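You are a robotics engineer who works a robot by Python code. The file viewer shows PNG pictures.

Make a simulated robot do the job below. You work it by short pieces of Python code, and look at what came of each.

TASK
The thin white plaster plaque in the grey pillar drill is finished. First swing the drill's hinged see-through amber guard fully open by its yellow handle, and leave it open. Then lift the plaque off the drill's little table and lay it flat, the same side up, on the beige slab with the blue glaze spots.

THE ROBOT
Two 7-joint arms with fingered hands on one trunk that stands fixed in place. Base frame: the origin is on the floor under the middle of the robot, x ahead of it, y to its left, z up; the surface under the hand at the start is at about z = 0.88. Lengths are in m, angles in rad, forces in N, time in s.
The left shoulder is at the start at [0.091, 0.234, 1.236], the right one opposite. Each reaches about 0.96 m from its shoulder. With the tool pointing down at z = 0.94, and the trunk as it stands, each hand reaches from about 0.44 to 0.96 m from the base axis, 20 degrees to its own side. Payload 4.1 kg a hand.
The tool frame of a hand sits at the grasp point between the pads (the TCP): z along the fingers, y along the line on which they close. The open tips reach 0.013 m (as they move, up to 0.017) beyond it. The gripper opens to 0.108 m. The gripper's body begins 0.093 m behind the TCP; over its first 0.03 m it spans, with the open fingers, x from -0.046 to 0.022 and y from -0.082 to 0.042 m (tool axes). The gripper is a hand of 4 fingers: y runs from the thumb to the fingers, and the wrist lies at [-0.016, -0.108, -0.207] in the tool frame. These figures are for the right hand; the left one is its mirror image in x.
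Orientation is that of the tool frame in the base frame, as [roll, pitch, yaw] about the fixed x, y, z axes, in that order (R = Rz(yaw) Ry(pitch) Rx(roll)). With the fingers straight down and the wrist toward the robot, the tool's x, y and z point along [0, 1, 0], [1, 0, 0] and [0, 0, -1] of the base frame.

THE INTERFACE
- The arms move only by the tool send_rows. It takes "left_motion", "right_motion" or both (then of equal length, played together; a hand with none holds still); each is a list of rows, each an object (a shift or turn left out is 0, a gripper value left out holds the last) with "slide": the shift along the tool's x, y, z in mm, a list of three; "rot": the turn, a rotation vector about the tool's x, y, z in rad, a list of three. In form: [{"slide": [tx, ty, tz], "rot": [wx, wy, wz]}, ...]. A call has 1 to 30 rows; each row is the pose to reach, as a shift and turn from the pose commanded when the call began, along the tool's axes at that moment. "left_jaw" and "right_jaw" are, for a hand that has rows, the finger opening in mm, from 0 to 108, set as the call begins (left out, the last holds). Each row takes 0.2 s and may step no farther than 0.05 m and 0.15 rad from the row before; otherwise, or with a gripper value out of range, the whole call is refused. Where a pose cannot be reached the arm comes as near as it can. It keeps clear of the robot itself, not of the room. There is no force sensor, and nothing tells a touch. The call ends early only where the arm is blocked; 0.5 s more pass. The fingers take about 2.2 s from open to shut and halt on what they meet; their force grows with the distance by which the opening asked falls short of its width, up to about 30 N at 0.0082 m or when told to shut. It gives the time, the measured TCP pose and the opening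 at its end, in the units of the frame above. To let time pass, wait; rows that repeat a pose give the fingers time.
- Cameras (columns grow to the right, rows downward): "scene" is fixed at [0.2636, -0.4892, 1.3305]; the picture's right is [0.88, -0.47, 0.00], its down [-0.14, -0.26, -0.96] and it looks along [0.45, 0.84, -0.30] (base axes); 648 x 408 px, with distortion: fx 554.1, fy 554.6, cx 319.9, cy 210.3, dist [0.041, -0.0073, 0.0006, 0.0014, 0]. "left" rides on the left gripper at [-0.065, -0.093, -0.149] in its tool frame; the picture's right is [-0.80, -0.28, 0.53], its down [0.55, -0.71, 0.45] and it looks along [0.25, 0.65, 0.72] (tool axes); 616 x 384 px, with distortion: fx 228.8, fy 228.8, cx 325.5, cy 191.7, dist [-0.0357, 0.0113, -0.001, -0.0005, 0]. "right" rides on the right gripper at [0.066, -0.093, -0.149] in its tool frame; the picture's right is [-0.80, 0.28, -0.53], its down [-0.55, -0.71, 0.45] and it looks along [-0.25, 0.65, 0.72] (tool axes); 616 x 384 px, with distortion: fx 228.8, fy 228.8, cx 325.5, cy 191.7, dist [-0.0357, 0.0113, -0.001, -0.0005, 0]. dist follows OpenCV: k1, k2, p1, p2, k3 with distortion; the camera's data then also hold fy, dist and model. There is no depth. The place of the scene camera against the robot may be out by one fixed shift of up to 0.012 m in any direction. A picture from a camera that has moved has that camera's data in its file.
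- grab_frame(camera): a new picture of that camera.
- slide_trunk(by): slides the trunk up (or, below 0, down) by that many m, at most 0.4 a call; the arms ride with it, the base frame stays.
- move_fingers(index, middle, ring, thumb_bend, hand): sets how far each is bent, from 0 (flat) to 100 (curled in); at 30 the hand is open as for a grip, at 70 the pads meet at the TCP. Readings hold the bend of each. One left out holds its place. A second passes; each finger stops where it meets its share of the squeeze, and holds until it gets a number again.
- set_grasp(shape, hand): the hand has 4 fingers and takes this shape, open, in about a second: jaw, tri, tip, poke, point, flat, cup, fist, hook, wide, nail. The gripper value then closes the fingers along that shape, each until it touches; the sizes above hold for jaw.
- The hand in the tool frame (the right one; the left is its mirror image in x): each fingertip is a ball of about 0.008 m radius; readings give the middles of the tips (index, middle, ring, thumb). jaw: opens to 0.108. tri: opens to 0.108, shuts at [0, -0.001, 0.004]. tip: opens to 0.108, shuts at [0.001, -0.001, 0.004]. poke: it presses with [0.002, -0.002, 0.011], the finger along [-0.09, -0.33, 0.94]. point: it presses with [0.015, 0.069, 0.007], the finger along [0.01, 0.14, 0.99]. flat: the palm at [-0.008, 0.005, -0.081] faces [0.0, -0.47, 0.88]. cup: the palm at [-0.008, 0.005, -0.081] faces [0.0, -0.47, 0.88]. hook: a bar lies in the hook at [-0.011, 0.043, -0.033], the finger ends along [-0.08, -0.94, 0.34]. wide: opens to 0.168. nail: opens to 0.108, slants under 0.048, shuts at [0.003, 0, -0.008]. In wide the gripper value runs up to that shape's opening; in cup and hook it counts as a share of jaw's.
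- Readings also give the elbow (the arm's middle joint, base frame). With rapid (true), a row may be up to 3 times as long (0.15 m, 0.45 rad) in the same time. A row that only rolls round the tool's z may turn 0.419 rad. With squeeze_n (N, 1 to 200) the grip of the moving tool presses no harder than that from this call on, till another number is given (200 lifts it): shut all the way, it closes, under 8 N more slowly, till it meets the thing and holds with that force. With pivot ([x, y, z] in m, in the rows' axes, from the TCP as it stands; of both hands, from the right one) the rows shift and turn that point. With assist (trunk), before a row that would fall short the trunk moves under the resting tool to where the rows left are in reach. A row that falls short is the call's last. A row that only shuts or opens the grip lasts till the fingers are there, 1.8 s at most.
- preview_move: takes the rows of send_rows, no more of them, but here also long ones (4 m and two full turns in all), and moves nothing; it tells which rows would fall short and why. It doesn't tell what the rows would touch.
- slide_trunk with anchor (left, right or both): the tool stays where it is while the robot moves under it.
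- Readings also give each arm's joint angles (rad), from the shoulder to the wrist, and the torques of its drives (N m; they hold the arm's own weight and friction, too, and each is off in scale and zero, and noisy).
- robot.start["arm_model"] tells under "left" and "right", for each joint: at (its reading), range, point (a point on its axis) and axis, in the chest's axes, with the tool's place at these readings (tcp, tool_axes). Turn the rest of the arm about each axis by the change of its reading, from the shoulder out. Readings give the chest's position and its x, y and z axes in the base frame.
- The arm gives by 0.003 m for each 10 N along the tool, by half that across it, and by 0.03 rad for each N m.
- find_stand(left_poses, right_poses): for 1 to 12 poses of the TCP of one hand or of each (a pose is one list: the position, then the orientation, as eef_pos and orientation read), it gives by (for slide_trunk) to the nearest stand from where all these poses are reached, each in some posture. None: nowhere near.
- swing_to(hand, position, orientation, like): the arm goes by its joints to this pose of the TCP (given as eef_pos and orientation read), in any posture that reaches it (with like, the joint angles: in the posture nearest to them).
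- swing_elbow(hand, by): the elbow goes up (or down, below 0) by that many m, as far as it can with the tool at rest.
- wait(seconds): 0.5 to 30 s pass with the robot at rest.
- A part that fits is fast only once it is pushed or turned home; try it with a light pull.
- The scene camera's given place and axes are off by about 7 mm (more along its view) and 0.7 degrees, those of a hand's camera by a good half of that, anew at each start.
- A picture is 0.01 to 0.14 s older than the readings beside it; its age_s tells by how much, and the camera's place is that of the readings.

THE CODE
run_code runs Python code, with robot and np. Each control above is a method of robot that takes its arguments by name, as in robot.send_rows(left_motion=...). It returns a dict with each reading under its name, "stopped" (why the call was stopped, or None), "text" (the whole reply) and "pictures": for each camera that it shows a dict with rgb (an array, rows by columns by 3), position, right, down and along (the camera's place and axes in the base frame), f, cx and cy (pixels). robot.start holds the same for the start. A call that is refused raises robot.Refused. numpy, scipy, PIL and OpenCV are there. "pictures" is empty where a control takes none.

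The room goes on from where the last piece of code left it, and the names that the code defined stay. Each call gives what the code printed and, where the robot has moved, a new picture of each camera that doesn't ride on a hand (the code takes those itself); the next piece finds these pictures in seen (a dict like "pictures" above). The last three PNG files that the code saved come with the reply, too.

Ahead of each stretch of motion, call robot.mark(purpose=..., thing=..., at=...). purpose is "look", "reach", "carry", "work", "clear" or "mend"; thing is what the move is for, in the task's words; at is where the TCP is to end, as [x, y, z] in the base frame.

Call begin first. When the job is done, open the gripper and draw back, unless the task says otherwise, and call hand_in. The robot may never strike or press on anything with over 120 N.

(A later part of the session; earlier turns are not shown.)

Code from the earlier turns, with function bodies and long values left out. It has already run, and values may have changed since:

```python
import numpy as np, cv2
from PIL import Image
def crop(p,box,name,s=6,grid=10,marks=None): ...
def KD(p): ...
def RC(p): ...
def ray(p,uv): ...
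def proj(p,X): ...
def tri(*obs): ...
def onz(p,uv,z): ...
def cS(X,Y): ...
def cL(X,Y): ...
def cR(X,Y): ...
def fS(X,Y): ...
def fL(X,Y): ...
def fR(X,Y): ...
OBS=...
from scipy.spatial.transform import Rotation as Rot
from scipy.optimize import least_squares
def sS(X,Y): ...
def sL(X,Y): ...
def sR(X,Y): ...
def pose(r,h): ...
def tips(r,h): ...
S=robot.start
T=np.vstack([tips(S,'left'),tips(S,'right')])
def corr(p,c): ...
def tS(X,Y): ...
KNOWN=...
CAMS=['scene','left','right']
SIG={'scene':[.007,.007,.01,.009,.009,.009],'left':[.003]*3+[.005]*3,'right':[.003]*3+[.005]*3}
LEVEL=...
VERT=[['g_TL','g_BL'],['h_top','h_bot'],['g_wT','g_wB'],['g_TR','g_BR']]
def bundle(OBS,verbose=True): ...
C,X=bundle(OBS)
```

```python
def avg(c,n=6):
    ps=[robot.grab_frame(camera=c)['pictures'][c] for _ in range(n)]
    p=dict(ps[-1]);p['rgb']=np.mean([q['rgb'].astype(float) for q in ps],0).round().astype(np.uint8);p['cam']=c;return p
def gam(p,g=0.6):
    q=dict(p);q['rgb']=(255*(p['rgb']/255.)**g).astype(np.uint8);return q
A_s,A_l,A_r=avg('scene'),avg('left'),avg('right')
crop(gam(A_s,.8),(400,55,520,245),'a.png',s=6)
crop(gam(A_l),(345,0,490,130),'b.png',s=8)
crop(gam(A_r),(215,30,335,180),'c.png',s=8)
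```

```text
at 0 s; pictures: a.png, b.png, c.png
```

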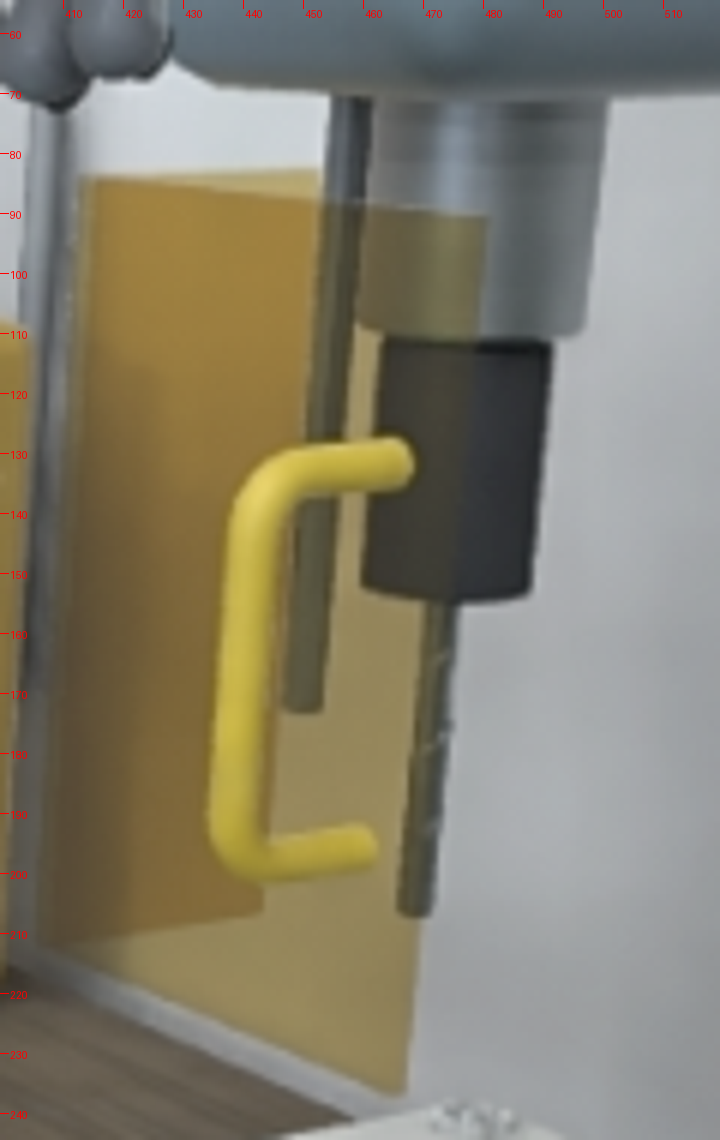

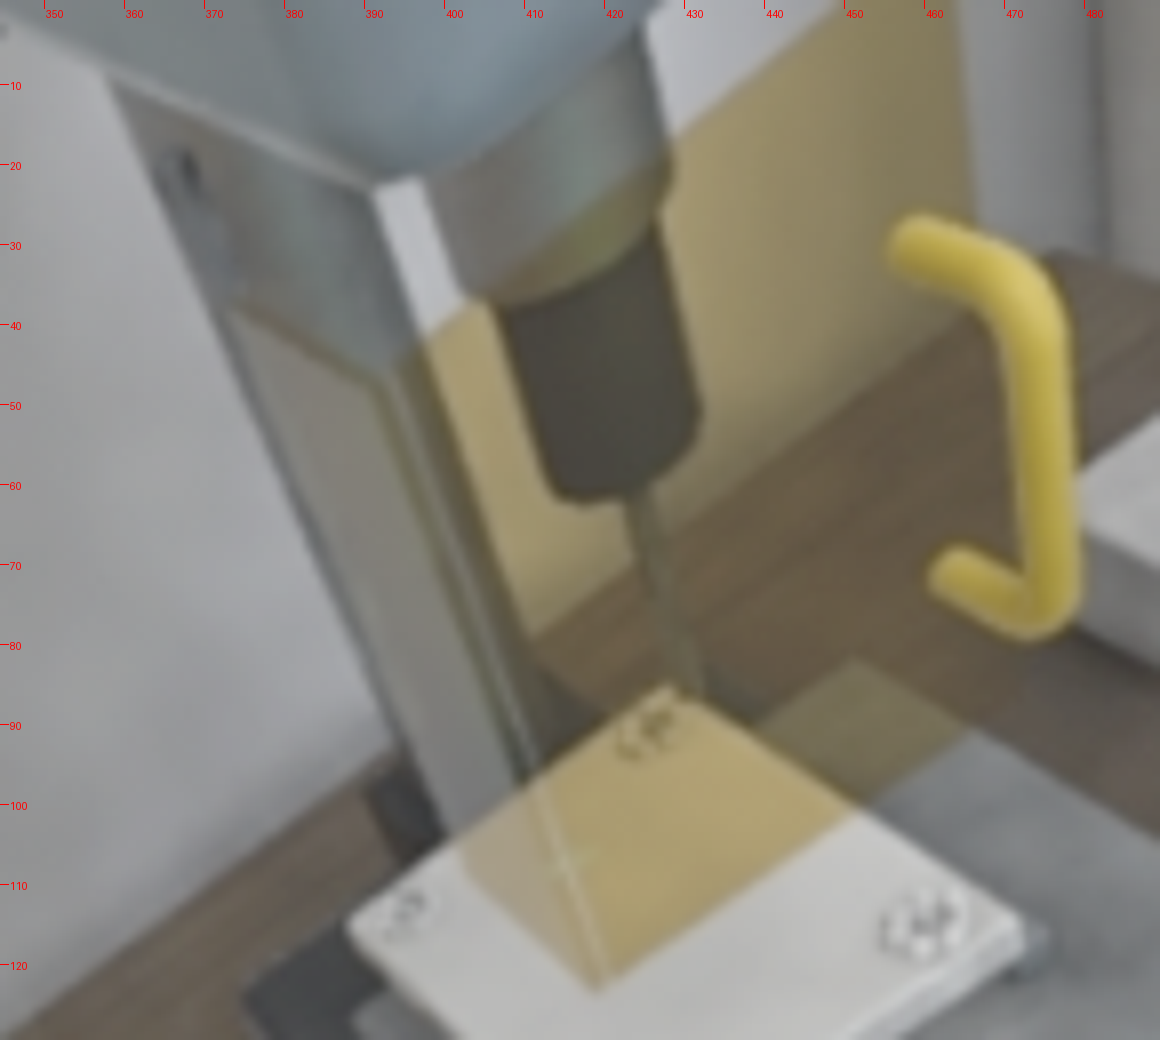

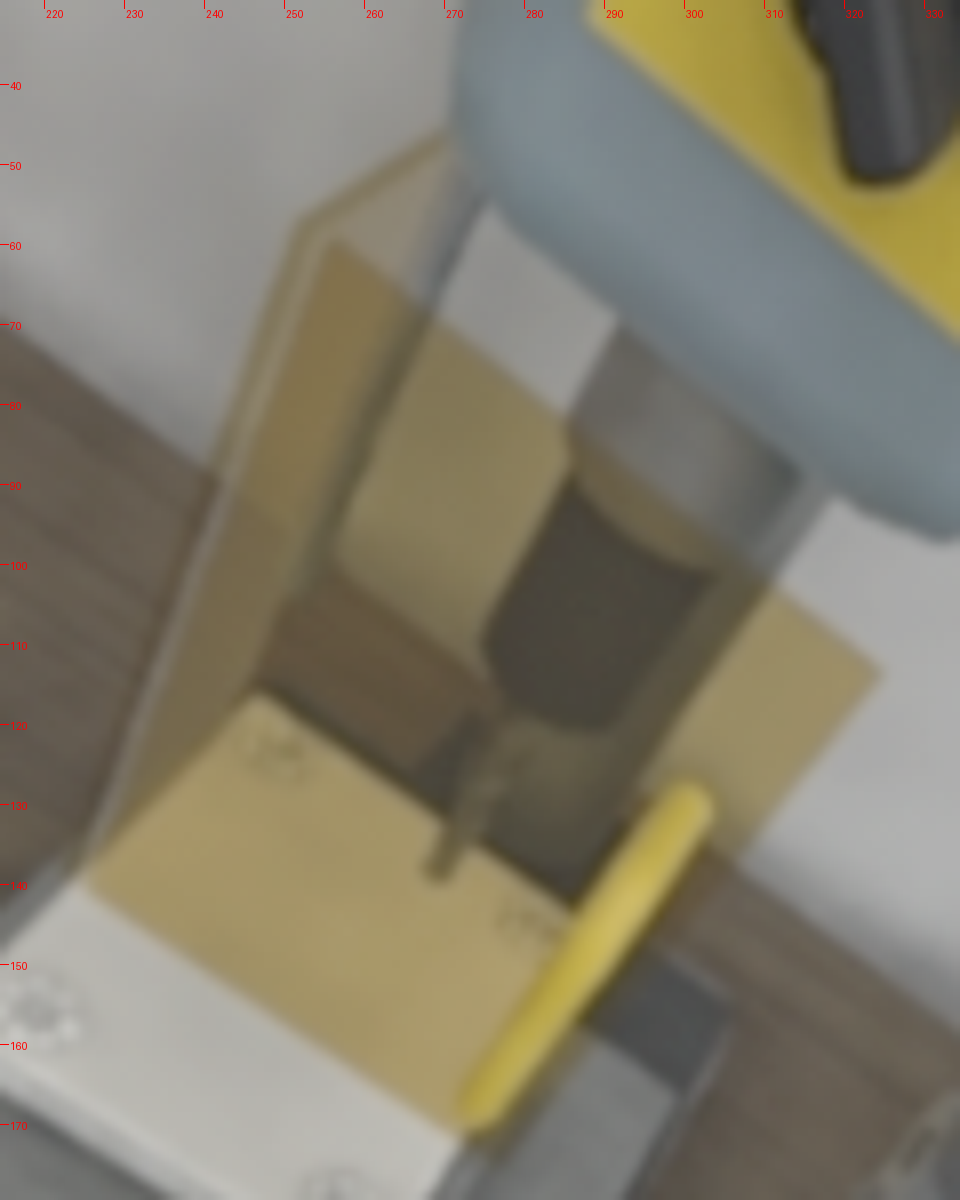

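```python
cs,cl,cr=corr(P0_scene,C['scene']),corr(P0_left,C['left']),corr(P0_right,C['right'])
def vline(*obs):
    def res(x):
        r=[]
        for p,uv in obs:
            o,d=ray(p,uv);n=np.array([-d[1],d[0]]);n/=np.linalg.norm(n);r.append(n@(x-o[:2]))
        return r
    s=least_squares(res,[.8,.1]);return s.x.round(4),np.round(s.fun,4)
def aS(X,Y): return (cs,(400+X/6-.5,55+Y/6-.5))
def aL(X,Y): return (cl,(345+X/8-.5,Y/8-.5))
def aR(X,Y): return (cr,(215+X/8-.5,30+Y/8-.5))
def zat(o_uv,xy):
    o,d=ray(*o_uv);t=(np.array(xy)-o[:2])@d[:2]/(d[:2]@d[:2]);return (o+t*d).round(4)
def onplane(o_uv,ax,v):
    o,d=ray(*o_uv);return (o+d*(v-o[ax])/d[ax]).round(4)
rod=vline(aS(351,110),aS(302,705),aR(462,200),aR(370,400),aL(178,165));print('rod',rod, zat(aS(302,712),rod[0]),zat(aL(178,160),rod[0]))
bar=vline(aS(254,540),aS(237,800),aL(1035,360),aL(1050,570),aR(630,900),aR(500,1090));print('bar',bar,zat(aS(260,478),bar[0]),zat(aS(236,862),bar[0]))
bit=vline(aS(442,610),aS(414,905),aL(637,500),aL(680,650),aR(438,868),aS(466,350));print('bit',bit,zat(aS(414,915),bit[0]),zat(aS(445,595),bit[0]),zat(aS(466,335),bit[0]),zat(aS(490,95),bit[0]))
print('plq bottom',zat((cs,cS(458,986)[1]),X['pl_NR'][:2]),zat((cs,cS(221,857)[1]),X['pl_NL'][:2]),zat((cs,cS(812,896)[1]),X['pl_FR'][:2]))
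print('table bottom',zat((cs,cS(461,1185)[1]),X['tb_NR'][:2]))
for q in [(482,1038),(722,978),(460,1025),(293,927),(275,918)]: print('bar foot',onz(cs,cS(*q)[1],0.998).round(4))
f=onz(cs,cS(482,1038)[1],0.998);print(zat((cs,cS(482,1003)[1]),f[:2]))
print('slab bottom',zat((cs,sS(760,513)[1]),X['slab_R'][:2]),zat((cs,sS(101,421)[1]),X['slab_N'][:2]))
print('label corner',tri((cs,fS(921,63)[1]),(cr,fR(675,147)[1])))
print('lever hub',tri((cs,fS(1143,52)[1]),(cr,fR(768,140)[1])))
for q in [(545,85),(668,193),(600,150)]: print('head',onplane((cr,fR(*q)[1]),2,1.305))
for q in [(688,665),(885,812),(1277,685)]: print('base',onplane((cs,fS(*q)[1]),2,.91))
for q in [(876,398),(1045,290),(752,245)]: print('baseL',onplane((cl,fL(*q)[1]),2,.91))
for q in [(441,507),(390,457),(587,483),(650,464),(802,440)]: print('welder',onplane((cs,fS(*q)[1]),2,.88))
print('welder lever',tri((cs,fS(412,210)[1]),(cl,fL(374,582)[1])))
print('bench edge',onplane((cs,fS(217,406)[1]),2,.88),onplane((cs,fS(420,750)[1]),2,.88))
```

```text
rod (array([0.8103, 0.1332]), array([ 0.0001,  0.0001,  0.0003, -0.0006,  0.0002])) [0.8104 0.1331 1.1494] [0.8102 0.1327 1.3087]
bar (array([0.7013, 0.0275]), array([-0.0011, -0.0006, -0.0011, -0.0013,  0.0008,  0.0023])) [0.7007 0.028  1.2297] [0.7014 0.0274 1.1512]
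bit (array([0.7907, 0.0685]), array([ 0.    , -0.0002, -0.0005,  0.0001,  0.0005, -0.0001])) [0.7907 0.0685 1.1172] [0.791  0.0683 1.1916] [0.7904 0.0688 1.2488] [0.7906 0.0686 1.2993]
plq bottom [0.734  0.0216 1.0155] [0.7308 0.149  1.0146] [0.9024 0.0248 1.0135]
table bottom [ 0.6916 -0.0316  0.9815]
bar foot [0.7405 0.0154 0.998 ]
bar foot [0.8468 0.0128 0.998 ]
bar foot [0.7404 0.026  0.998 ]
bar foot [0.7394 0.1147 0.998 ]
bar foot [0.7384 0.1243 0.998 ]
[0.7398 0.0161 1.0105]
slab bottom [0.6697 0.2485 0.8791] [0.5237 0.3848 0.8798]
label corner (array([0.71883866, 0.03306712, 1.34616689]), [array([ 0.4, -0.6]), array([-0.5,  0.3])])
lever hub (array([ 0.83132341, -0.02274729,  1.3513724 ]), [array([-0.2,  0.3]), array([ 0.2, -0.1])])
head [0.7559 0.1252 1.305 ]
head [0.7495 0.0181 1.305 ]
head [0.7353 0.0713 1.305 ]
base [0.6549 0.1677 0.91  ]
base [ 0.6709 -0.0401  0.91  ]
base [ 1.0289 -0.0529  0.91  ]
baseL [0.6603 0.18   0.91  ]
baseL [ 0.6672 -0.046   0.91  ]
baseL [1.0418 0.1774 0.91  ]
welder [0.6171 0.6442 0.88  ]
welder [0.6156 0.8398 0.88  ]
welder [0.7962 0.6408 0.88  ]
welder [0.8965 0.6677 0.88  ]
welder [1.1259 0.6625 0.88  ]
welder lever (array([0.63324823, 0.74867738, 1.19666243]), [array([ 0.2, -0.1]), array([0. , 0.3])])
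bench edge [0.4587 1.1778 0.88  ] [0.4527 0.198  0.88  ]
at 0 s; pictures: none, as the robot has not moved
```

```python
from scipy.spatial.transform import Slerp
AM=S['arm_model']
def chest(r): return np.array(r['chest position']),np.array(r['chest axes']).T
def fk(h,q,r=S):
    m=AM[h];Rm=np.eye(3);t=np.zeros(3);pts=[]
    for i in range(7):
        a=np.array(m['axis'][i]);a/=np.linalg.norm(a);p=np.array(m['point'][i])
        pts.append(Rm@p+t)
        Ri=Rot.from_rotvec(a*(q[i]-m['at'][i])).as_matrix()
        t=Rm@(p-Ri@p)+t;Rm=Rm@Ri
    cp,cR_=chest(r)
    return cp+cR_@(Rm@np.array(m['tcp'])+t),cR_@Rm@np.array(m['tool_axes']).T,cp+np.array(pts)@cR_.T
def ik(h,p,R,q0,r=S,w=0.02):
    rg=np.array(AM[h]['range'])
    def res(q):
        pp,RR,_=fk(h,q,r);return np.concatenate([(pp-p)*10,Rot.from_matrix(RR@R.T).as_rotvec()*2,w*(q-q0),0.01*((q-rg.mean(1))/(rg[:,1]-rg[:,0])*2)**3])
    s=least_squares(res,np.clip(q0,rg[:,0]+.021,rg[:,1]-.021),bounds=(rg[:,0]+.02,rg[:,1]-.02));return s.x,np.linalg.norm(s.fun[:3])/10,np.linalg.norm(s.fun[3:6])/2
def Rt(yaw,th):
    # left hand, index up/forward; th = tilt from straight down (deg), yaw of the approach (deg)
    t=np.radians(th);R=np.array([[-np.cos(t),0,-np.sin(t)],[0,1,0],[np.sin(t),0,-np.cos(t)]]).T
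    return Rot.from_euler('z',yaw,degrees=True).as_matrix()@R
def rows(p0,R0,poses):
    return [{'slide':(R0.T@(p-p0)*1000).tolist(),'rot':Rot.from_matrix(R0.T@R).as_rotvec().tolist()} for p,R in poses]
def ease(n): 
    u=np.arange(1,n+1)/n;return 0.5*u+0.5*(3*u*u-2*u**3)
def bez(P,u):
    P=[np.array(p,float) for p in P]
    while len(P)>1: P=[a*(1-u)+b*u for a,b in zip(P[:-1],P[1:])]
    return P[0]
def path(P,R0,R1,n,ru=lambda u:u):
    sl=Slerp([0,1],Rot.from_matrix([R0,R1]));return [(bez(P,u),sl(min(1,max(0,ru(u)))).as_matrix()) for u in ease(n)]
def steps(p0,R0,poses):
    a=[(p0,R0)]+poses
    return max(np.linalg.norm(x[0]-y[0]) for x,y in zip(a[:-1],a[1:])),max(Rot.from_matrix(x[1].T@y[1]).magnitude() for x,y in zip(a[:-1],a[1:]))
def sim(h,poses,q,r=S,every=3):
    for i,(p,R) in enumerate(poses):
        q,e,er=ik(h,p,R,q,r)
        if i%every==0 or i==len(poses)-1:
            pts=fk(h,q,r)[2];print(i,p.round(3),q.round(2),round(e,4),round(er,3),'elb',pts[3].round(2),'wr',pts[5].round(3))
    return q
H=np.array([0.8103,0.1333,0]);BAR=np.array([0.701,0.028,1.20])
def barat(a): return H+Rot.from_euler('z',-a,degrees=True).apply(BAR-H)
pL,RL=pose(S,'left');pR,RR=pose(S,'right')
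print(fk('left',S['left_joint angles'])[0],pL)
Rg=Rt(-8,90);pre=BAR-0.07*Rg[:,2]
app=path([pL,[0.50,0.26,1.24],[0.54,0.05,1.20],pre],RL,Rg,19)
print(steps(pL,RL,app))
q=sim('left',app,np.array(S['left_joint angles']))
sw=[(barat(a),Rt(-8-a*0.9,90)) for a in range(0,141,10)]
q=sim('left',sw,q,every=2)
rgt=path([pR,[0.50,-0.06,1.45]],RR,RR,19,)
sim('right',rgt,np.array(S['right_joint angles']),every=9)
print(robot.preview_move(left_motion=rows(pL,RL,app),right_motion=rows(pR,RR,rgt))['text'])
```

```text
[0.46354502 0.31285529 1.34641779] [0.467  0.3153 1.3452]
(np.float64(0.027882342358061123), 0.13250869344020963)
0 [0.47  0.31  1.336] [ 1.4   1.53 -0.44  1.91 -1.52  1.79 -2.34] 0.0 0.0 elb [0.24 0.57 1.34] wr [0.354 0.331 1.538]
3 [0.484 0.278 1.299] [ 1.33  1.63 -0.51  2.1  -1.58  1.52 -2.  ] 0.0 0.0 elb [0.2  0.58 1.34] wr [0.336 0.311 1.478]
6 [0.505 0.22  1.26 ] [ 1.35  1.52 -0.58  2.34 -1.89  1.5  -1.4 ] 0.0 0.0 elb [0.24 0.57 1.33] wr [0.319 0.257 1.398]
9 [0.532 0.148 1.229] [ 1.58  1.21 -0.93  2.49 -2.3   1.78 -0.72] 0.0019 0.011 elb [0.35 0.5  1.34] wr [0.319 0.169 1.319]
12 [0.567 0.086 1.21 ] [ 1.96  0.83 -1.56  2.39 -2.47  1.98  0.07] 0.0 0.0 elb [0.41 0.35 1.42] wr [0.336 0.074 1.248]
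15 [0.603 0.049 1.202] [ 2.13  0.51 -1.85  2.12 -2.35  1.98  0.61] 0.0 0.0 elb [0.42 0.22 1.45] wr [ 0.374 -0.     1.204]
18 [0.632 0.038 1.2  ] [ 2.2   0.34 -2.01  1.9  -2.21  1.9   0.88] 0.0 0.0 elb [0.41 0.15 1.45] wr [ 0.412 -0.041  1.184]
0 [0.701 0.028 1.2  ] [ 2.18  0.32 -2.07  1.69 -2.26  1.75  0.77] 0.0 0.0 elb [0.41 0.15 1.44] wr [ 0.481 -0.05   1.184]
2 [0.672 0.072 1.2  ] [ 2.24  0.51 -2.2   2.07 -2.56  1.62  0.95] 0.0 0.0 elb [0.4  0.21 1.48] wr [0.438 0.065 1.184]
4 [0.659 0.123 1.2  ] [ 2.4   0.47 -2.55  2.25 -2.84  1.44  1.31] 0.007 0.091 elb [0.36 0.2  1.52] wr [0.428 0.162 1.19 ]
6 [0.664 0.175 1.2  ] [ 0.8   1.29 -0.61  2.12 -2.84  0.54 -0.37] 0.0001 0.001 elb [0.27 0.57 1.18] wr [0.472 0.307 1.184]
8 [0.688 0.223 1.2  ] [ 1.11  1.43 -1.07  1.76 -2.75 -0.18 -0.32] 0.0 0.0 elb [0.27 0.58 1.26] wr [0.545 0.408 1.184]
10 [0.726 0.259 1.2  ] [ 1.37  1.27 -1.41  1.25 -2.84 -0.83 -0.16] 0.0 0.0 elb [0.33 0.53 1.28] wr [0.647 0.479 1.184]
12 [0.774 0.281 1.2  ] [ 1.46  0.74 -1.55  0.13 -2.84 -1.68  0.  ] 0.0067 0.037 elb [0.45 0.37 1.24] wr [0.753 0.511 1.185]
14 [0.826 0.284 1.2  ] [ 1.48  0.72 -1.57  0.12 -2.84 -1.67  0.02] 0.0603 0.334 elb [0.45 0.36 1.24] wr [0.759 0.496 1.19 ]
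0 [ 0.53  -0.027  1.321] [ 1.94  0.89 -1.04  2.1   1.56 -1.76  1.63] 0.0 0.0 elb [ 0.4  -0.37  1.43] wr [ 0.423 -0.043  1.528]
9 [ 0.515 -0.044  1.388] [ 2.24  1.   -1.27  2.    1.76 -1.61  1.51] 0.0 0.0 elb [ 0.33 -0.38  1.51] wr [ 0.407 -0.06   1.595]
18 [ 0.5  -0.06  1.45] [ 2.39  1.03 -1.33  1.88  1.88 -1.64  1.39] 0.0 0.0 elb [ 0.29 -0.38  1.54] wr [ 0.392 -0.076  1.657]
every row is in reach
left fingertips at the last pose, as now bent (base frame): [[0.643, 0.096, 1.209], [0.643, 0.097, 1.19], [0.639, 0.098, 1.172], [0.624, -0.024, 1.193]]
right fingertips at the last pose, as now bent (base frame): [[0.559, -0.053, 1.447], [0.56, -0.072, 1.447], [0.56, -0.09, 1.451], [0.437, -0.069, 1.449]]
at 0 s; pictures: scene
```

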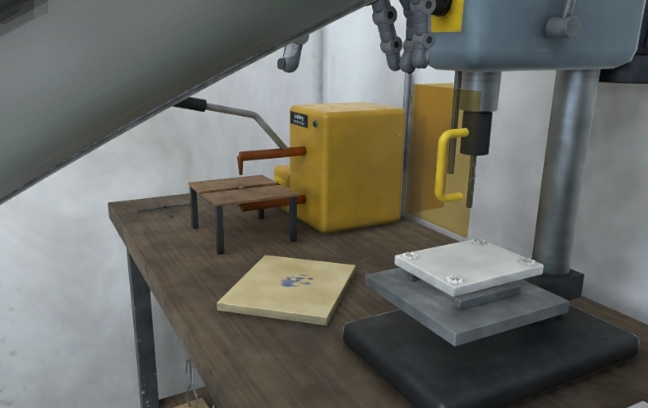

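```python
for th,y0,k in [(70,-10,.8),(60,-10,.8),(55,-10,.8)]:
    print('th',th)
    Rg=Rt(y0,th);pre=BAR-0.07*Rg[:,2]
    app=path([pL,[0.50,0.26,1.26],[0.56,0.06,1.25],pre],RL,Rg,19)
    q=sim('left',app,np.array(S['left_joint angles']),every=9)
    sw=[(barat(a),Rt(y0-a*k,th)) for a in range(0,131,5)]
    q=sim('left',sw,q,every=4)
    t=robot.preview_move(left_motion=rows(pL,RL,app[1::3]+sw[::2]),right_motion=rows(pR,RR,rgt[1::3]+[rgt[-1]]*len(sw[::2])))['text'];print(t)
print('plaque')
q=np.array(S['left_joint angles'])
for p,R in [([.70,.088,1.06],Rt(0,12)),([.765,.088,1.022],Rt(0,12)),([.62,.088,1.04],Rt(0,12)),([.60,.3,.98],Rt(20,12)),([.69,.41,.905],Rt(46,12)),([.69,.40,.905],Rt(-44,12))]:
    q=sim('left',[(np.array(p),R)],q)
```

```text
th 70
0 [0.47  0.31  1.338] [ 1.42  1.52 -0.45  1.9  -1.52  1.81 -2.35] 0.0 0.0 elb [0.24 0.57 1.35] wr [0.356 0.329 1.541]
9 [0.541 0.153 1.259] [ 1.68  1.21 -0.93  2.3  -2.07  1.78 -0.9 ] 0.0 0.0 elb [0.34 0.49 1.37] wr [0.344 0.16  1.385]
18 [0.636 0.039 1.224] [ 2.13  0.59 -1.72  1.9  -2.15  1.85  0.36] 0.0 0.0 elb [0.41 0.25 1.46] wr [ 0.42  -0.032  1.28 ]
0 [0.701 0.028 1.2  ] [ 2.08  0.52 -1.79  1.7  -2.21  1.71  0.3 ] 0.0 0.0 elb [0.43 0.23 1.44] wr [ 0.485 -0.044  1.256]
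4 [0.672 0.072 1.2  ] [ 2.15  0.76 -1.9   2.04 -2.38  1.48  0.34] 0.0 0.0 elb [0.39 0.31 1.47] wr [0.444 0.062 1.256]
8 [0.659 0.123 1.2  ] [ 2.08  1.1  -1.91  2.22 -2.64  1.17  0.18] 0.0 0.0 elb [0.35 0.43 1.45] wr [0.438 0.176 1.256]
12 [0.664 0.175 1.2  ] [ 1.89  1.41 -1.79  2.15 -2.72  0.63 -0.14] 0.0 0.0 elb [0.28 0.53 1.4 ] wr [0.467 0.288 1.256]
16 [0.688 0.223 1.2  ] [ 1.94  1.45 -2.    1.81 -2.54 -0.04 -0.45] 0.0 0.0 elb [0.27 0.54 1.4 ] wr [0.528 0.385 1.256]
20 [0.726 0.259 1.2  ] [ 1.94  1.28 -2.16  1.38 -2.63 -0.64 -0.36] 0.0 0.0 elb [0.32 0.5  1.4 ] wr [0.617 0.459 1.256]
24 [0.774 0.281 1.2  ] [ 1.73  0.97 -2.1   0.66 -2.67 -1.26 -0.26] 0.0 0.0 elb [0.41 0.43 1.34] wr [0.725 0.503 1.256]
26 [0.8   0.285 1.2  ] [ 1.59  0.73 -1.87  0.12 -2.84 -1.58 -0.16] 0.0115 0.066 elb [0.45 0.36 1.28] wr [0.757 0.505 1.256]
left hand would fall short: row 20 (row 20: joint 5 at its end (1 is at the shoulder); short by 0.013 m and 0.07 rad; no clear posture reaches the last pose from here; it does with the tool turned by [0.279, -0.262, 0.349] rad about the base axes; with assist the robot looks for a place from which the rows are in reach)
left fingertips at the last pose, as now bent (base frame): [[0.851, 0.252, 1.208], [0.855, 0.258, 1.19], [0.859, 0.267, 1.174], [0.743, 0.309, 1.193]]
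right fingertips at the last pose, as now bent (base frame): [[0.559, -0.053, 1.447], [0.56, -0.072, 1.447], [0.56, -0.09, 1.451], [0.437, -0.069, 1.449]]
th 60
0 [0.47  0.31  1.338] [ 1.42  1.52 -0.46  1.89 -1.52  1.82 -2.35] 0.0 0.0 elb [0.24 0.57 1.35] wr [0.357 0.328 1.542]
9 [0.542 0.153 1.261] [ 1.76  1.2  -1.    2.23 -1.98  1.79 -0.95] 0.0 0.0 elb [0.35 0.48 1.39] wr [0.356 0.15  1.404]
18 [0.641 0.039 1.235] [ 2.16  0.63 -1.69  1.81 -2.01  1.77  0.15] 0.0 0.0 elb [0.4  0.26 1.47] wr [ 0.438 -0.035  1.324]
0 [0.701 0.028 1.2  ] [ 2.09  0.55 -1.76  1.64 -2.08  1.66  0.1 ] 0.0 0.0 elb [0.42 0.24 1.44] wr [ 0.498 -0.046  1.289]
4 [0.672 0.072 1.2  ] [ 2.14  0.81 -1.83  1.97 -2.22  1.42  0.08] 0.0 0.0 elb [0.39 0.33 1.47] wr [0.456 0.057 1.289]
8 [0.659 0.123 1.2  ] [ 2.07  1.13 -1.82  2.14 -2.39  1.12 -0.13] 0.0 0.0 elb [0.34 0.44 1.45] wr [0.447 0.168 1.289]
12 [0.664 0.175 1.2  ] [ 1.94  1.4  -1.79  2.05 -2.35  0.62 -0.54] 0.0 0.0 elb [0.28 0.52 1.41] wr [0.473 0.277 1.289]
16 [0.688 0.223 1.2  ] [ 1.47  1.49 -1.49  1.74 -1.17  0.25 -2.11] 0.0 0.001 elb [0.26 0.57 1.32] wr [0.532 0.373 1.289]
20 [0.726 0.259 1.2  ] [ 1.07  1.27 -0.94  1.35 -0.76  0.71 -2.85] 0.0 0.0 elb [0.31 0.55 1.23] wr [0.617 0.447 1.289]
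24 [0.774 0.281 1.2  ] [ 1.07  0.73  0.02  0.77 -1.57  1.5  -2.98] 0.0096 0.08 elb [0.41 0.43 1.14] wr [0.701 0.481 1.294]
26 [0.8   0.285 1.2  ] [ 1.12  0.72 -0.01  0.69 -1.57  1.51 -2.98] 0.0283 0.227 elb [0.42 0.42 1.16] wr [0.715 0.477 1.299]
left hand would fall short: row 20 (row 20: joint 5 at its end (1 is at the shoulder); short by 0.01 m and 0.052 rad; no clear posture reaches the last pose from here; it does with the tool turned by [0.262, -0.314, 0.314] rad about the base axes; with assist the robot looks for a place from which the rows are in reach)
left fingertips at the last pose, as now bent (base frame): [[0.851, 0.251, 1.206], [0.856, 0.26, 1.19], [0.861, 0.271, 1.176], [0.743, 0.31, 1.194]]
right fingertips at the last pose, as now bent (base frame): [[0.559, -0.053, 1.447], [0.56, -0.072, 1.447], [0.56, -0.09, 1.451], [0.437, -0.069, 1.449]]
th 55
0 [0.47  0.31  1.338] [ 1.43  1.52 -0.46  1.89 -1.52  1.82 -2.35] 0.0 0.0 elb [0.24 0.57 1.35] wr [0.357 0.327 1.542]
9 [0.542 0.152 1.262] [ 1.79  1.19 -1.04  2.19 -1.94  1.79 -0.97] 0.0 0.0 elb [0.35 0.48 1.4 ] wr [0.363 0.145 1.412]
18 [0.645 0.038 1.24 ] [ 2.17  0.64 -1.68  1.76 -1.94  1.74  0.04] 0.0 0.0 elb [0.4  0.26 1.48] wr [ 0.45  -0.037  1.346]
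0 [0.701 0.028 1.2  ] [ 2.1   0.56 -1.75  1.59 -2.01  1.64  0.01] 0.0 0.0 elb [0.42 0.24 1.45] wr [ 0.506 -0.047  1.305]
4 [0.672 0.072 1.2  ] [ 2.14  0.82 -1.81  1.92 -2.13  1.41 -0.04] 0.0 0.0 elb [0.39 0.33 1.47] wr [0.463 0.053 1.305]
8 [0.659 0.123 1.2  ] [ 2.07  1.13 -1.79  2.09 -2.28  1.12 -0.27] 0.0 0.0 elb [0.34 0.44 1.45] wr [0.454 0.162 1.305]
12 [0.664 0.175 1.2  ] [ 1.95  1.39 -1.77  2.01 -2.2   0.66 -0.73] 0.0 0.0 elb [0.28 0.52 1.41] wr [0.478 0.27  1.305]
16 [0.688 0.223 1.2  ] [ 1.58  1.48 -1.57  1.73 -1.25  0.33 -2.04] 0.0 0.0 elb [0.27 0.56 1.34] wr [0.534 0.365 1.305]
20 [0.726 0.259 1.2  ] [ 1.17  1.3  -1.06  1.36 -0.78  0.71 -2.84] 0.0 0.0 elb [0.31 0.55 1.25] wr [0.617 0.438 1.305]
24 [0.774 0.281 1.2  ] [ 1.08  0.77 -0.05  0.81 -1.57  1.48 -2.98] 0.0101 0.086 elb [0.41 0.44 1.15] wr [0.698 0.472 1.31 ]
26 [0.8   0.285 1.2  ] [ 1.13  0.76 -0.09  0.73 -1.57  1.49 -2.98] 0.0285 0.235 elb [0.42 0.43 1.17] wr [0.711 0.467 1.314]
left hand would fall short: row 20 (row 20: joint 5 at its end (1 is at the shoulder); short by 0.007 m and 0.035 rad; the last pose is in reach with the trunk moved by 0.05 m; with assist the robot looks for a place from which the rows are in reach)
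left fingertips at the last pose, as now bent (base frame): [[0.851, 0.251, 1.206], [0.856, 0.26, 1.19], [0.862, 0.273, 1.178], [0.744, 0.31, 1.194]]
right fingertips at the last pose, as now bent (base frame): [[0.559, -0.053, 1.447], [0.56, -0.072, 1.447], [0.56, -0.09, 1.451], [0.437, -0.069, 1.449]]
plaque
0 [0.7   0.088 1.06 ] [ 1.64  0.5  -1.34  1.14 -1.98  1.99 -0.66] 0.0 0.0 elb [0.47 0.27 1.29] wr [ 0.641 -0.02   1.259]
0 [0.765 0.088 1.022] [ 1.64  0.36 -1.43  0.78 -2.02  1.82 -0.83] 0.0 0.0 elb [0.48 0.22 1.27] wr [ 0.706 -0.02   1.221]
0 [0.62  0.088 1.04 ] [ 1.69  0.58 -1.49  1.46 -1.78  1.95 -0.36] 0.0 0.0 elb [0.47 0.29 1.31] wr [ 0.561 -0.02   1.239]
0 [0.6  0.3  0.98] [ 1.56  0.97 -1.63  1.61 -1.77  1.83 -0.24] 0.0 0.0 elb [0.41 0.44 1.3 ] wr [0.582 0.178 1.179]
0 [0.69  0.41  0.905] [ 1.41  0.81 -1.66  0.85 -1.73  1.76 -0.39] 0.0 0.0 elb [0.44 0.4  1.23] wr [0.727 0.292 1.104]
0 [0.69  0.4   0.905] [ 1.44  1.24 -1.76  1.56 -2.15  0.91 -1.3 ] 0.0 0.0 elb [0.34 0.52 1.29] wr [0.572 0.363 1.104]
at 0 s; pictures: scene
```

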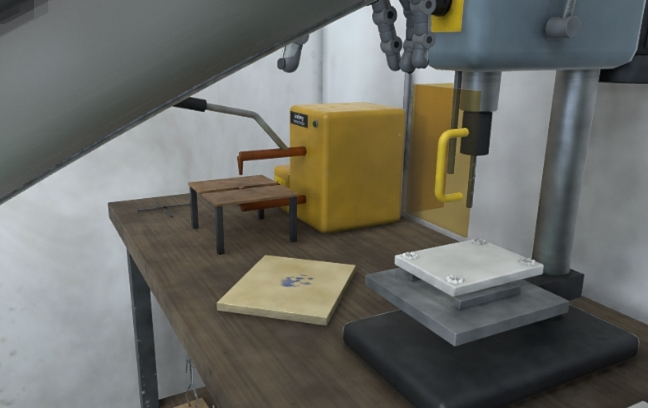

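```python
TH=72;Y0=-6
Rg=Rt(Y0,TH)
def gpose(a):
    yaw=Y0-0.72*a
    return barat(a)+0.006*np.array([np.cos(np.radians(yaw)),np.sin(np.radians(yaw)),0]),Rt(yaw,TH)
g0=gpose(0)[0];pre=g0-0.06*Rg[:,2]
app=path([pL,[0.50,0.26,1.26],[0.56,0.05,1.245],pre],RL,Rg,17)
rgt=path([pR,[0.50,-0.08,1.47]],RR,RR,11);rgt+= [rgt[-1]]*6
print(steps(pL,RL,app))
sw=[gpose(a) for a in range(0,131,10)]
print(robot.preview_move(left_motion=rows(pL,RL,app[1::2]+sw),right_motion=rows(pR,RR,rgt[1::2]+[rgt[-1]]*len(sw)))['text'])
CMD={'left':(pL,RL),'right':(pR,RR)}
def show(r,h='left'):
    p,R=pose(r,h);pc,Rc=CMD[h]
    print('t',r['clock'],'stopped',r['stopped'],'pos',p,'err mm',((p-pc)*1000).round(1),'rot err',Rot.from_matrix(R@Rc.T).as_rotvec().round(3),'gap',r[h+'_finger_gap'])
    print(' q',r[h+'_joint angles'],'tau',r[h+'_joint torques'],'elbow',r[h+'_elbow']);print(' tips',r[h+'_fingertips'],'bend',r[h+'_bend'],'chest',r['chest position'])
def go(L=None,Rr=None,**kw):
    global last
    a={}
    if L is not None: a['left_motion']=rows(*CMD['left'],L)
    if Rr is not None: a['right_motion']=rows(*CMD['right'],Rr)
    r=robot.send_rows(**a,**kw)
    if L is not None: CMD['left']=L[-1]
    if Rr is not None: CMD['right']=Rr[-1]
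    last=r;show(r);return r
robot.mark(purpose='reach',thing="yellow handle of the drill's guard",at=g0.round(3).tolist())
r=go(app,rgt,left_jaw=44)
print(r['text'])
P1_s,P1_l=avg('scene',3),avg('left',3);r1=r
Image.fromarray(P1_l['rgb']).resize((1232,768),Image.LANCZOS).save('a.png')
crop(P1_s,(200,40,560,340),'b.png',s=3,marks=proj(corr(P1_s,C['scene']),tips(r,'left')))
```

```text
(np.float64(0.031207260239260712), 0.13602980085038807)
every row is in reach
left fingertips at the last pose, as now bent (base frame): [[0.856, 0.261, 1.208], [0.858, 0.266, 1.19], [0.86, 0.276, 1.174], [0.737, 0.288, 1.193]]
right fingertips at the last pose, as now bent (base frame): [[0.559, -0.073, 1.467], [0.56, -0.092, 1.467], [0.56, -0.11, 1.471], [0.437, -0.089, 1.469]]
t 4.6 stopped None pos [0.6472 0.0327 1.2193] err mm [-3.  -0.6  0.8] rot err [0.004 0.004 0.   ] gap 0.045
 q [1.986, 0.552, -1.569, 1.841, -2.276, 2.023, 0.293] tau [14.19, 5.38, 4.7, -4.06, -0.61, 0.36, -0.1] elbow [0.4377, 0.2481, 1.4111]
 tips [[-0.0085, 0.0306, 0.0042], [0.0099, 0.0297, 0.0042], [0.0271, 0.0305, -0.0002], [0.0021, -0.0302, 0.0027]] bend [54.0, 54.0, 54.0, 53.0] chest [0.0045, -0.0001, 1.2189]
clock: 4.6
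left_eef_pos: [0.6472, 0.0327, 1.2193]
left_orientation: [3.131, 1.252, 3.027]
left_finger_gap: 0.045
left_shape: jaw
left_bend: [54.0, 54.0, 54.0, 53.0]
left_fingertips: [[-0.0085, 0.0306, 0.0042], [0.0099, 0.0297, 0.0042], [0.0271, 0.0305, -0.0002], [0.0021, -0.0302, 0.0027]]
left_joint angles: [1.986, 0.552, -1.569, 1.841, -2.276, 2.023, 0.293]
left_joint torques: [14.19, 5.38, 4.7, -4.06, -0.61, 0.36, -0.1]
left_elbow: [0.4377, 0.2481, 1.4111]
right_eef_pos: [0.4995, -0.082, 1.471]
right_orientation: [-3.139, -0.001, 1.571]
right_finger_gap: 0.1077
right_shape: jaw
right_bend: [30.0, 30.0, 30.0, 30.0]
right_fingertips: [[0.009, 0.0606, 0.0041], [-0.0103, 0.0621, 0.0037], [-0.0286, 0.0618, -0.0007], [-0.0066, -0.0605, 0.0015]]
right_joint angles: [2.267, 1.03, -1.112, 1.843, 1.827, -1.805, 1.374]
right_joint torques: [15.36, 0.4, 6.19, -5.58, -1.84, 0.13, -0.2]
right_elbow: [0.3083, -0.3879, 1.518]
left joints allow a turn about the tool's z of: [1.745, -4.189]
right joints allow a turn about the tool's z of: [1.571, -2.269]
trunk travel left (down, up): [-0.725, 0.215]
chest position: [0.0045, -0.0001, 1.2189]
chest axes: [[1.0, 0.0, -0.0038], [0.0, 1.0, 0.0006], [0.0038, -0.0006, 1.0]]
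at 5 s; pictures: scene, a.png, b.png
```

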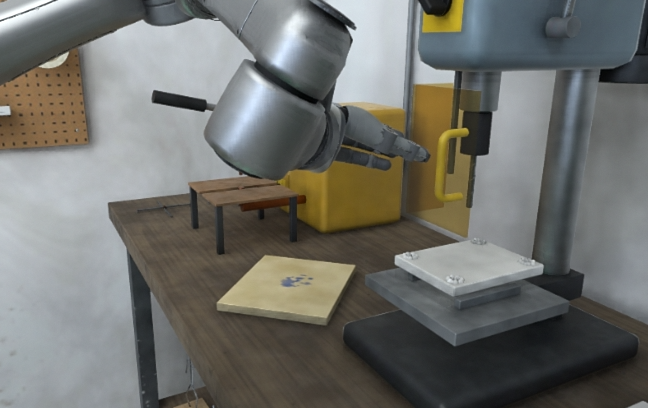

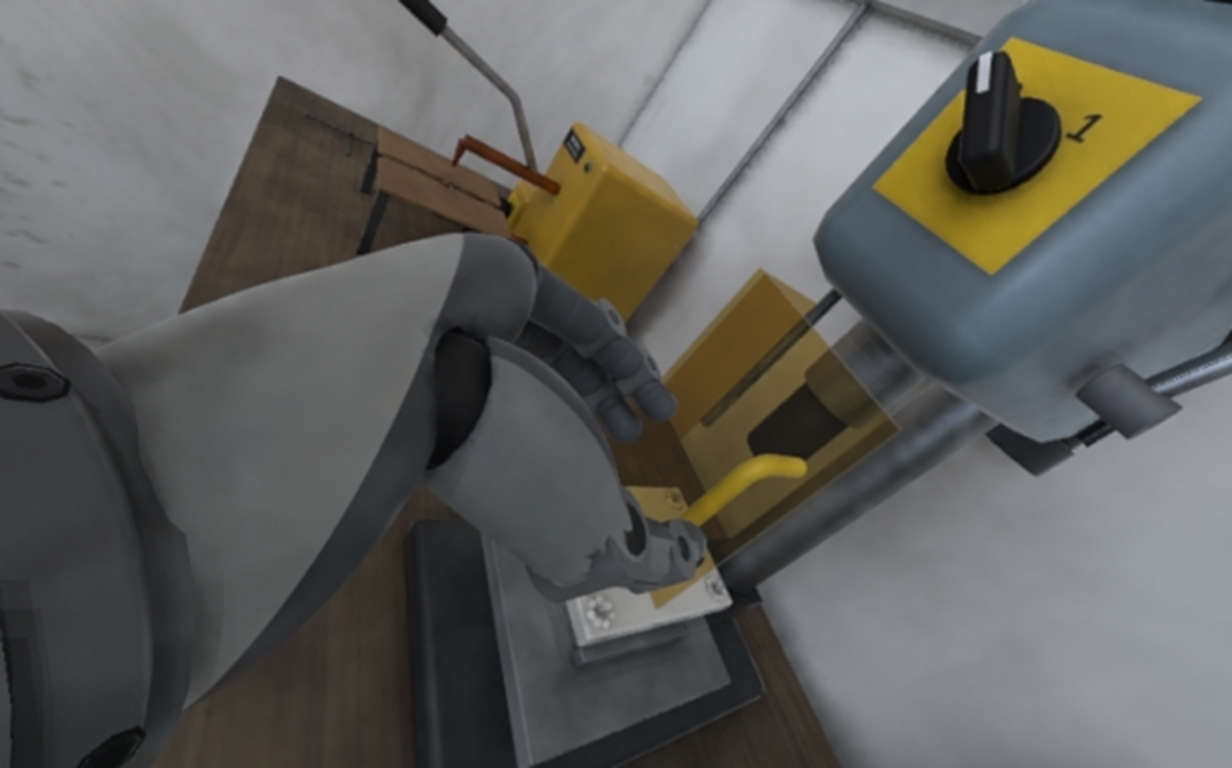

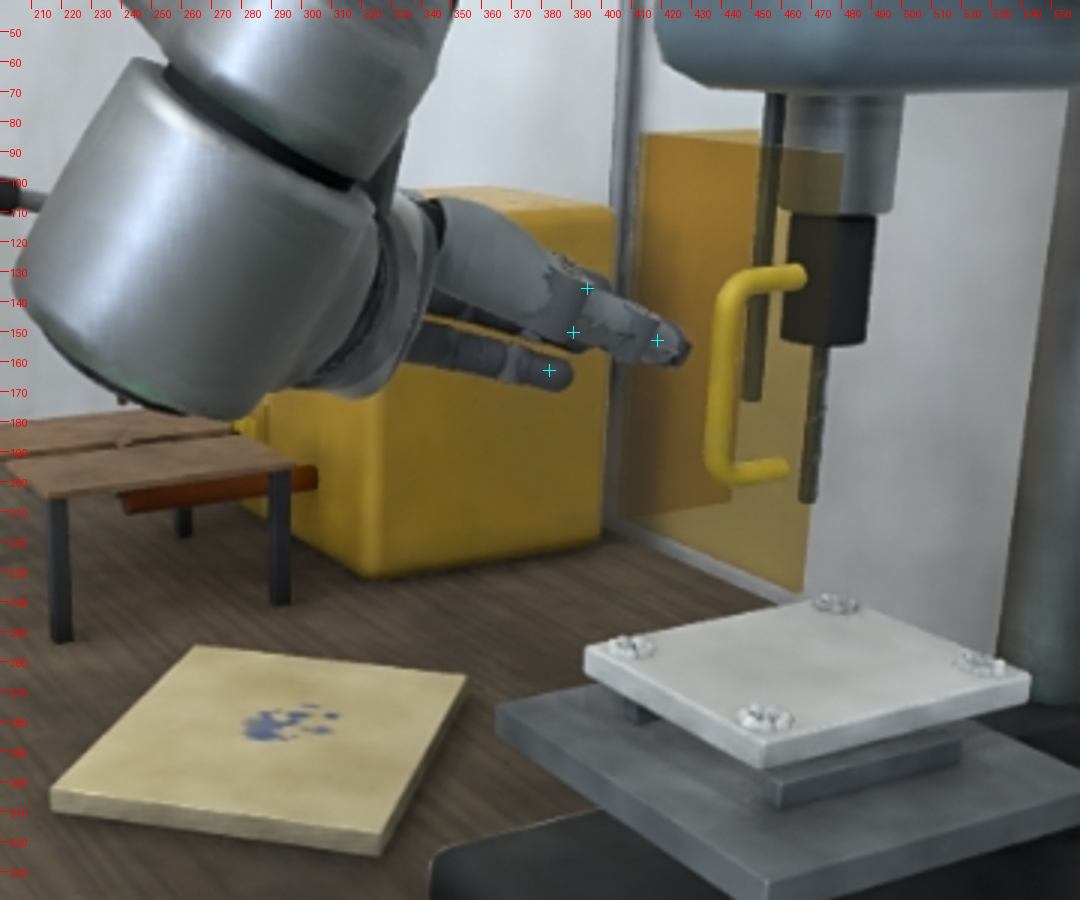

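```python
c1=corr(P1_l,C['left'])
pts=[X[k] for k in ['pl_NR','pl_FR','ros_NR','ros_FR','ros_FL','tb_NR','tb_FR','h_top','g_TL','g_TR','g_BR','g_wT']]+[[.8103,.1332,1.1494],[.701,.028,1.2],[.701,.028,1.17],[.7188,.0331,1.3462]]
crop(gam(P1_l,.7),(320,120,510,260),'a.png',s=6,marks=proj(c1,pts))
crop(gam(P1_l,.7),(240,230,400,384),'b.png',s=6,marks=proj(c1,pts))
print(proj(c1,pts).round(1))
```

```text
[[294.2 323.2]
 [365.7 303.3]
 [300.8 308.2]
 [357.6 295.1]
 [337.5 251.8]
 [265.8 384.9]
 [365.1 342.8]
 [400.1 238.2]
 [381.5 138.8]
 [452.5 221. ]
 [330.  308.9]
 [408.4 155.2]
 [351.7 214.7]
 [358.5 255.1]
 [339.5 270.6]
 [497.5 143.5]]
at 5 s; pictures: a.png, b.png
```

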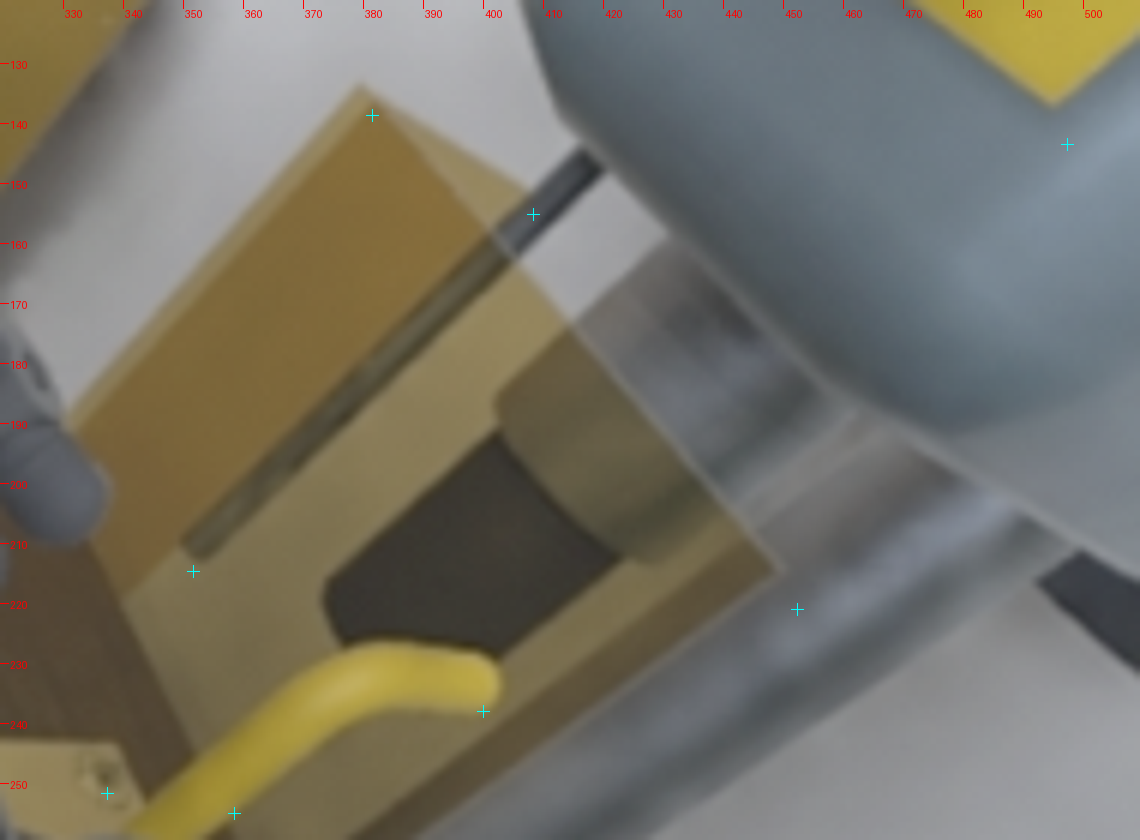

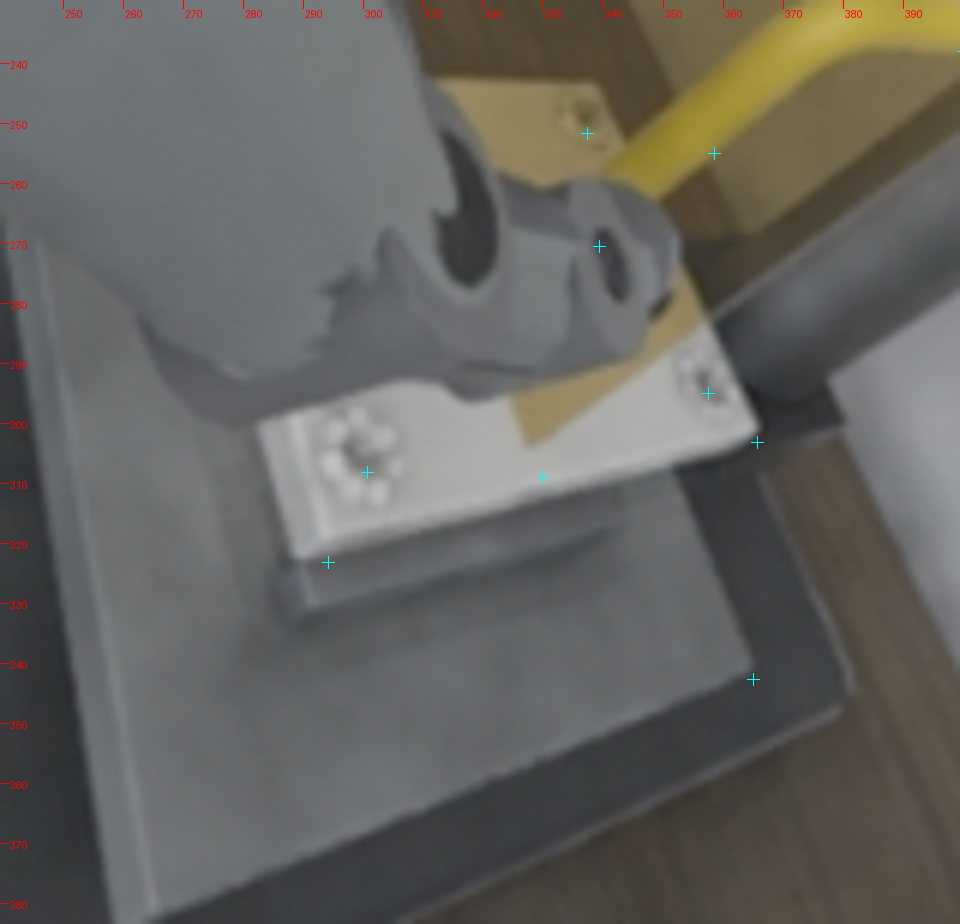

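```python
def dA(X,Y): return (P1_l,(320+X/6-.5,120+Y/6-.5))
def dB(X,Y): return (P1_l,(240+X/6-.5,230+Y/6-.5))
OBS['g_TL'].append(dA(362,86));OBS['g_TR'].append(dA(783,571));OBS['h_top'].append(dA(478,682))
OBS['g_BR'].append(dB(530,448));OBS['pl_NR'].append(dB(322,541));OBS['pl_FR'].append(dB(759,428));OBS['pl_FL'].append(dB(597,82))
OBS['ros_NR'].append(dB(360,455));OBS['ros_FR'].append(dB(704,380));OBS['ros_FL'].append(dB(585,116));OBS['tb_FR'].append(dB(753,668))
OBS['label']=[fS(921,63),fR(675,147),dA(1053,106)]
OBS['rod_b']=[(P0_scene,aS(302,710)[1]),dA(196,550)]
OBS['weld']=[fS(412,210),fL(374,582),(P1_l,(441/2-.5,30/2-.5))]
T1=tips(r1,'left')
KNOWN+= [(P1_s,T1[2],(200+553/3-.5,40+373/3-.5),1.5),(P1_s,T1[3],(200+668/3-.5,40+346/3-.5),2)]
C,X=bundle(OBS)
c1=corr(P1_l,C['left']);print(proj(c1,T1),proj(P1_l,T1))
crop(gam(P1_l,.7),(270,150,400,310),'a.png',s=6,marks=proj(c1,T1))
```

```text
scene [-0.008  -0.0064  0.0104 -0.0051 -0.006   0.0083]
left [-0.0019  0.0045  0.0054 -0.0005  0.0051 -0.0008]
right [ 0.0022  0.0029 -0.0018 -0.0053 -0.0094  0.0066]
pl_NL [0.7281 0.1517 1.0294] [[-0.3, 0.2], [-0.2, 0.2], [0.9, -0.1]]
pl_NR [0.7312 0.0253 1.0292] [[-0.4, 0.1], [-0.2, -0.2], [0.7, -0.1], [0.0, 0.0]]
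pl_FR [0.8998 0.0283 1.0291] [[0.3, -0.6], [0.2, 0.1], [-0.8, 0.0]]
pl_FL [0.9008 0.1565 1.0293] [[-1.2, 0.6], [-0.4, -0.5], [0.3, -0.2], [0.2, 0.3]]
ros_NL [0.7457 0.1376 1.0315] [[0.1, 0.3], [0.1, 0.1], [-0.1, -0.2]]
ros_NR [0.7476 0.0425 1.0311] [[-0.3, 0.1], [-0.1, -0.1], [0.4, 0.4], [0.2, -0.2]]
ros_FR [0.884  0.0452 1.0313] [[-0.0, 0.1], [-0.1, 0.1], [0.1, 0.2], [0.1, -0.1]]
ros_FL [0.8823 0.1397 1.0311] [[-0.1, -0.3], [0.1, -0.0], [-0.0, -0.4], [-0.1, 0.6]]
tb_NL [0.687  0.1671 0.9997] [[-0.1, -0.1], [-0.0, 0.0], [0.2, 0.0]]
tb_NR [ 0.6891 -0.0276  0.9998] [[-0.2, 0.1], [-0.2, 0.1], [1.1, 0.0]]
tb_FR [ 0.8871 -0.0289  0.9999] [[0.4, -0.1], [0.3, 0.1], [-0.5, -0.2]]
h_top [0.7339 0.0308 1.2316] [[-0.1, 0.0], [-0.1, -0.5], [0.1, 0.1], [-0.3, -0.1]]
h_bot [0.7335 0.0311 1.1512] [[0.1, 0.2], [-0.1, -0.3]]
g_TL [0.7337 0.1367 1.2804] [[-0.0, -0.1], [0.2, -0.1], [-0.5, -0.2], [0.2, 0.5]]
g_TR [0.7374 0.0162 1.2805] [[-0.4, 0.0], [0.1, 0.2], [0.2, 0.1]]
g_BL [0.7339 0.1365 1.0998] [[0.3, -0.0], [0.9, 0.0], [-2.0, -0.4]]
g_BR [0.7368 0.0157 1.1   ] [[-0.3, 0.1], [-0.9, 0.3], [0.8, 0.2]]
g_wT [0.8031 0.138  1.2794] [[-0.0, 0.3], [-0.4, -0.2]]
g_wB [0.8034 0.1382 1.1001] [[-0.0, -0.1], [0.4, 0.1]]
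bit [0.7881 0.07   1.1187] [[0.0, -0.0], [-0.1, 0.0]]
slab_F [0.8328 0.4229 0.8954] [[0.4, -0.3], [0.4, 0.2], [-0.3, 0.0]]
slab_R [0.6686 0.2499 0.8953] [[0.1, -0.3], [-0.2, -0.0], [0.0, 0.6]]
slab_N [0.523  0.3855 0.8956] [[-0.2, 0.5], [-0.3, -0.3]]
slab_L [0.6869 0.5595 0.8954] [[-0.3, -0.0], [-0.0, -0.4]]
spot1 [0.7173 0.4038 0.8954] [[0.2, -0.1], [0.2, 0.3], [-0.0, -0.1]]
spot2 [0.7013 0.3861 0.8955] [[0.6, -0.0], [0.2, 0.6], [-0.2, 0.0]]
spot3 [0.7121 0.4243 0.8955] [[0.1, 0.1], [0.2, 0.1], [-0.0, -0.2]]
label [0.7172 0.0359 1.3458] [[0.4, -0.3], [-0.3, 0.3], [-0.1, -0.1]]
rod_b [0.8097 0.1366 1.1508] [[0.3, -0.3], [-0.6, 0.0]]
weld [0.631  0.7481 1.1959] [[0.1, 0.3], [0.2, 0.3], [0.7, -0.5]]
[ 0.3 -1. ]
[1.7 0.6]
[4. 1.]
[3.2 0.1]
[ 1.1 -0. ]
[-1.1 -1. ]
[[329.57938372 201.55977463]
 [313.25481952 213.44999568]
 [295.17851407 220.95102852]
 [341.47512691 271.70704353]] [[326.25703728 206.16563184]
 [310.39010867 217.64121931]
 [292.77995539 224.90439249]
 [337.22154315 275.01251633]]
at 5 s; pictures: a.png
```

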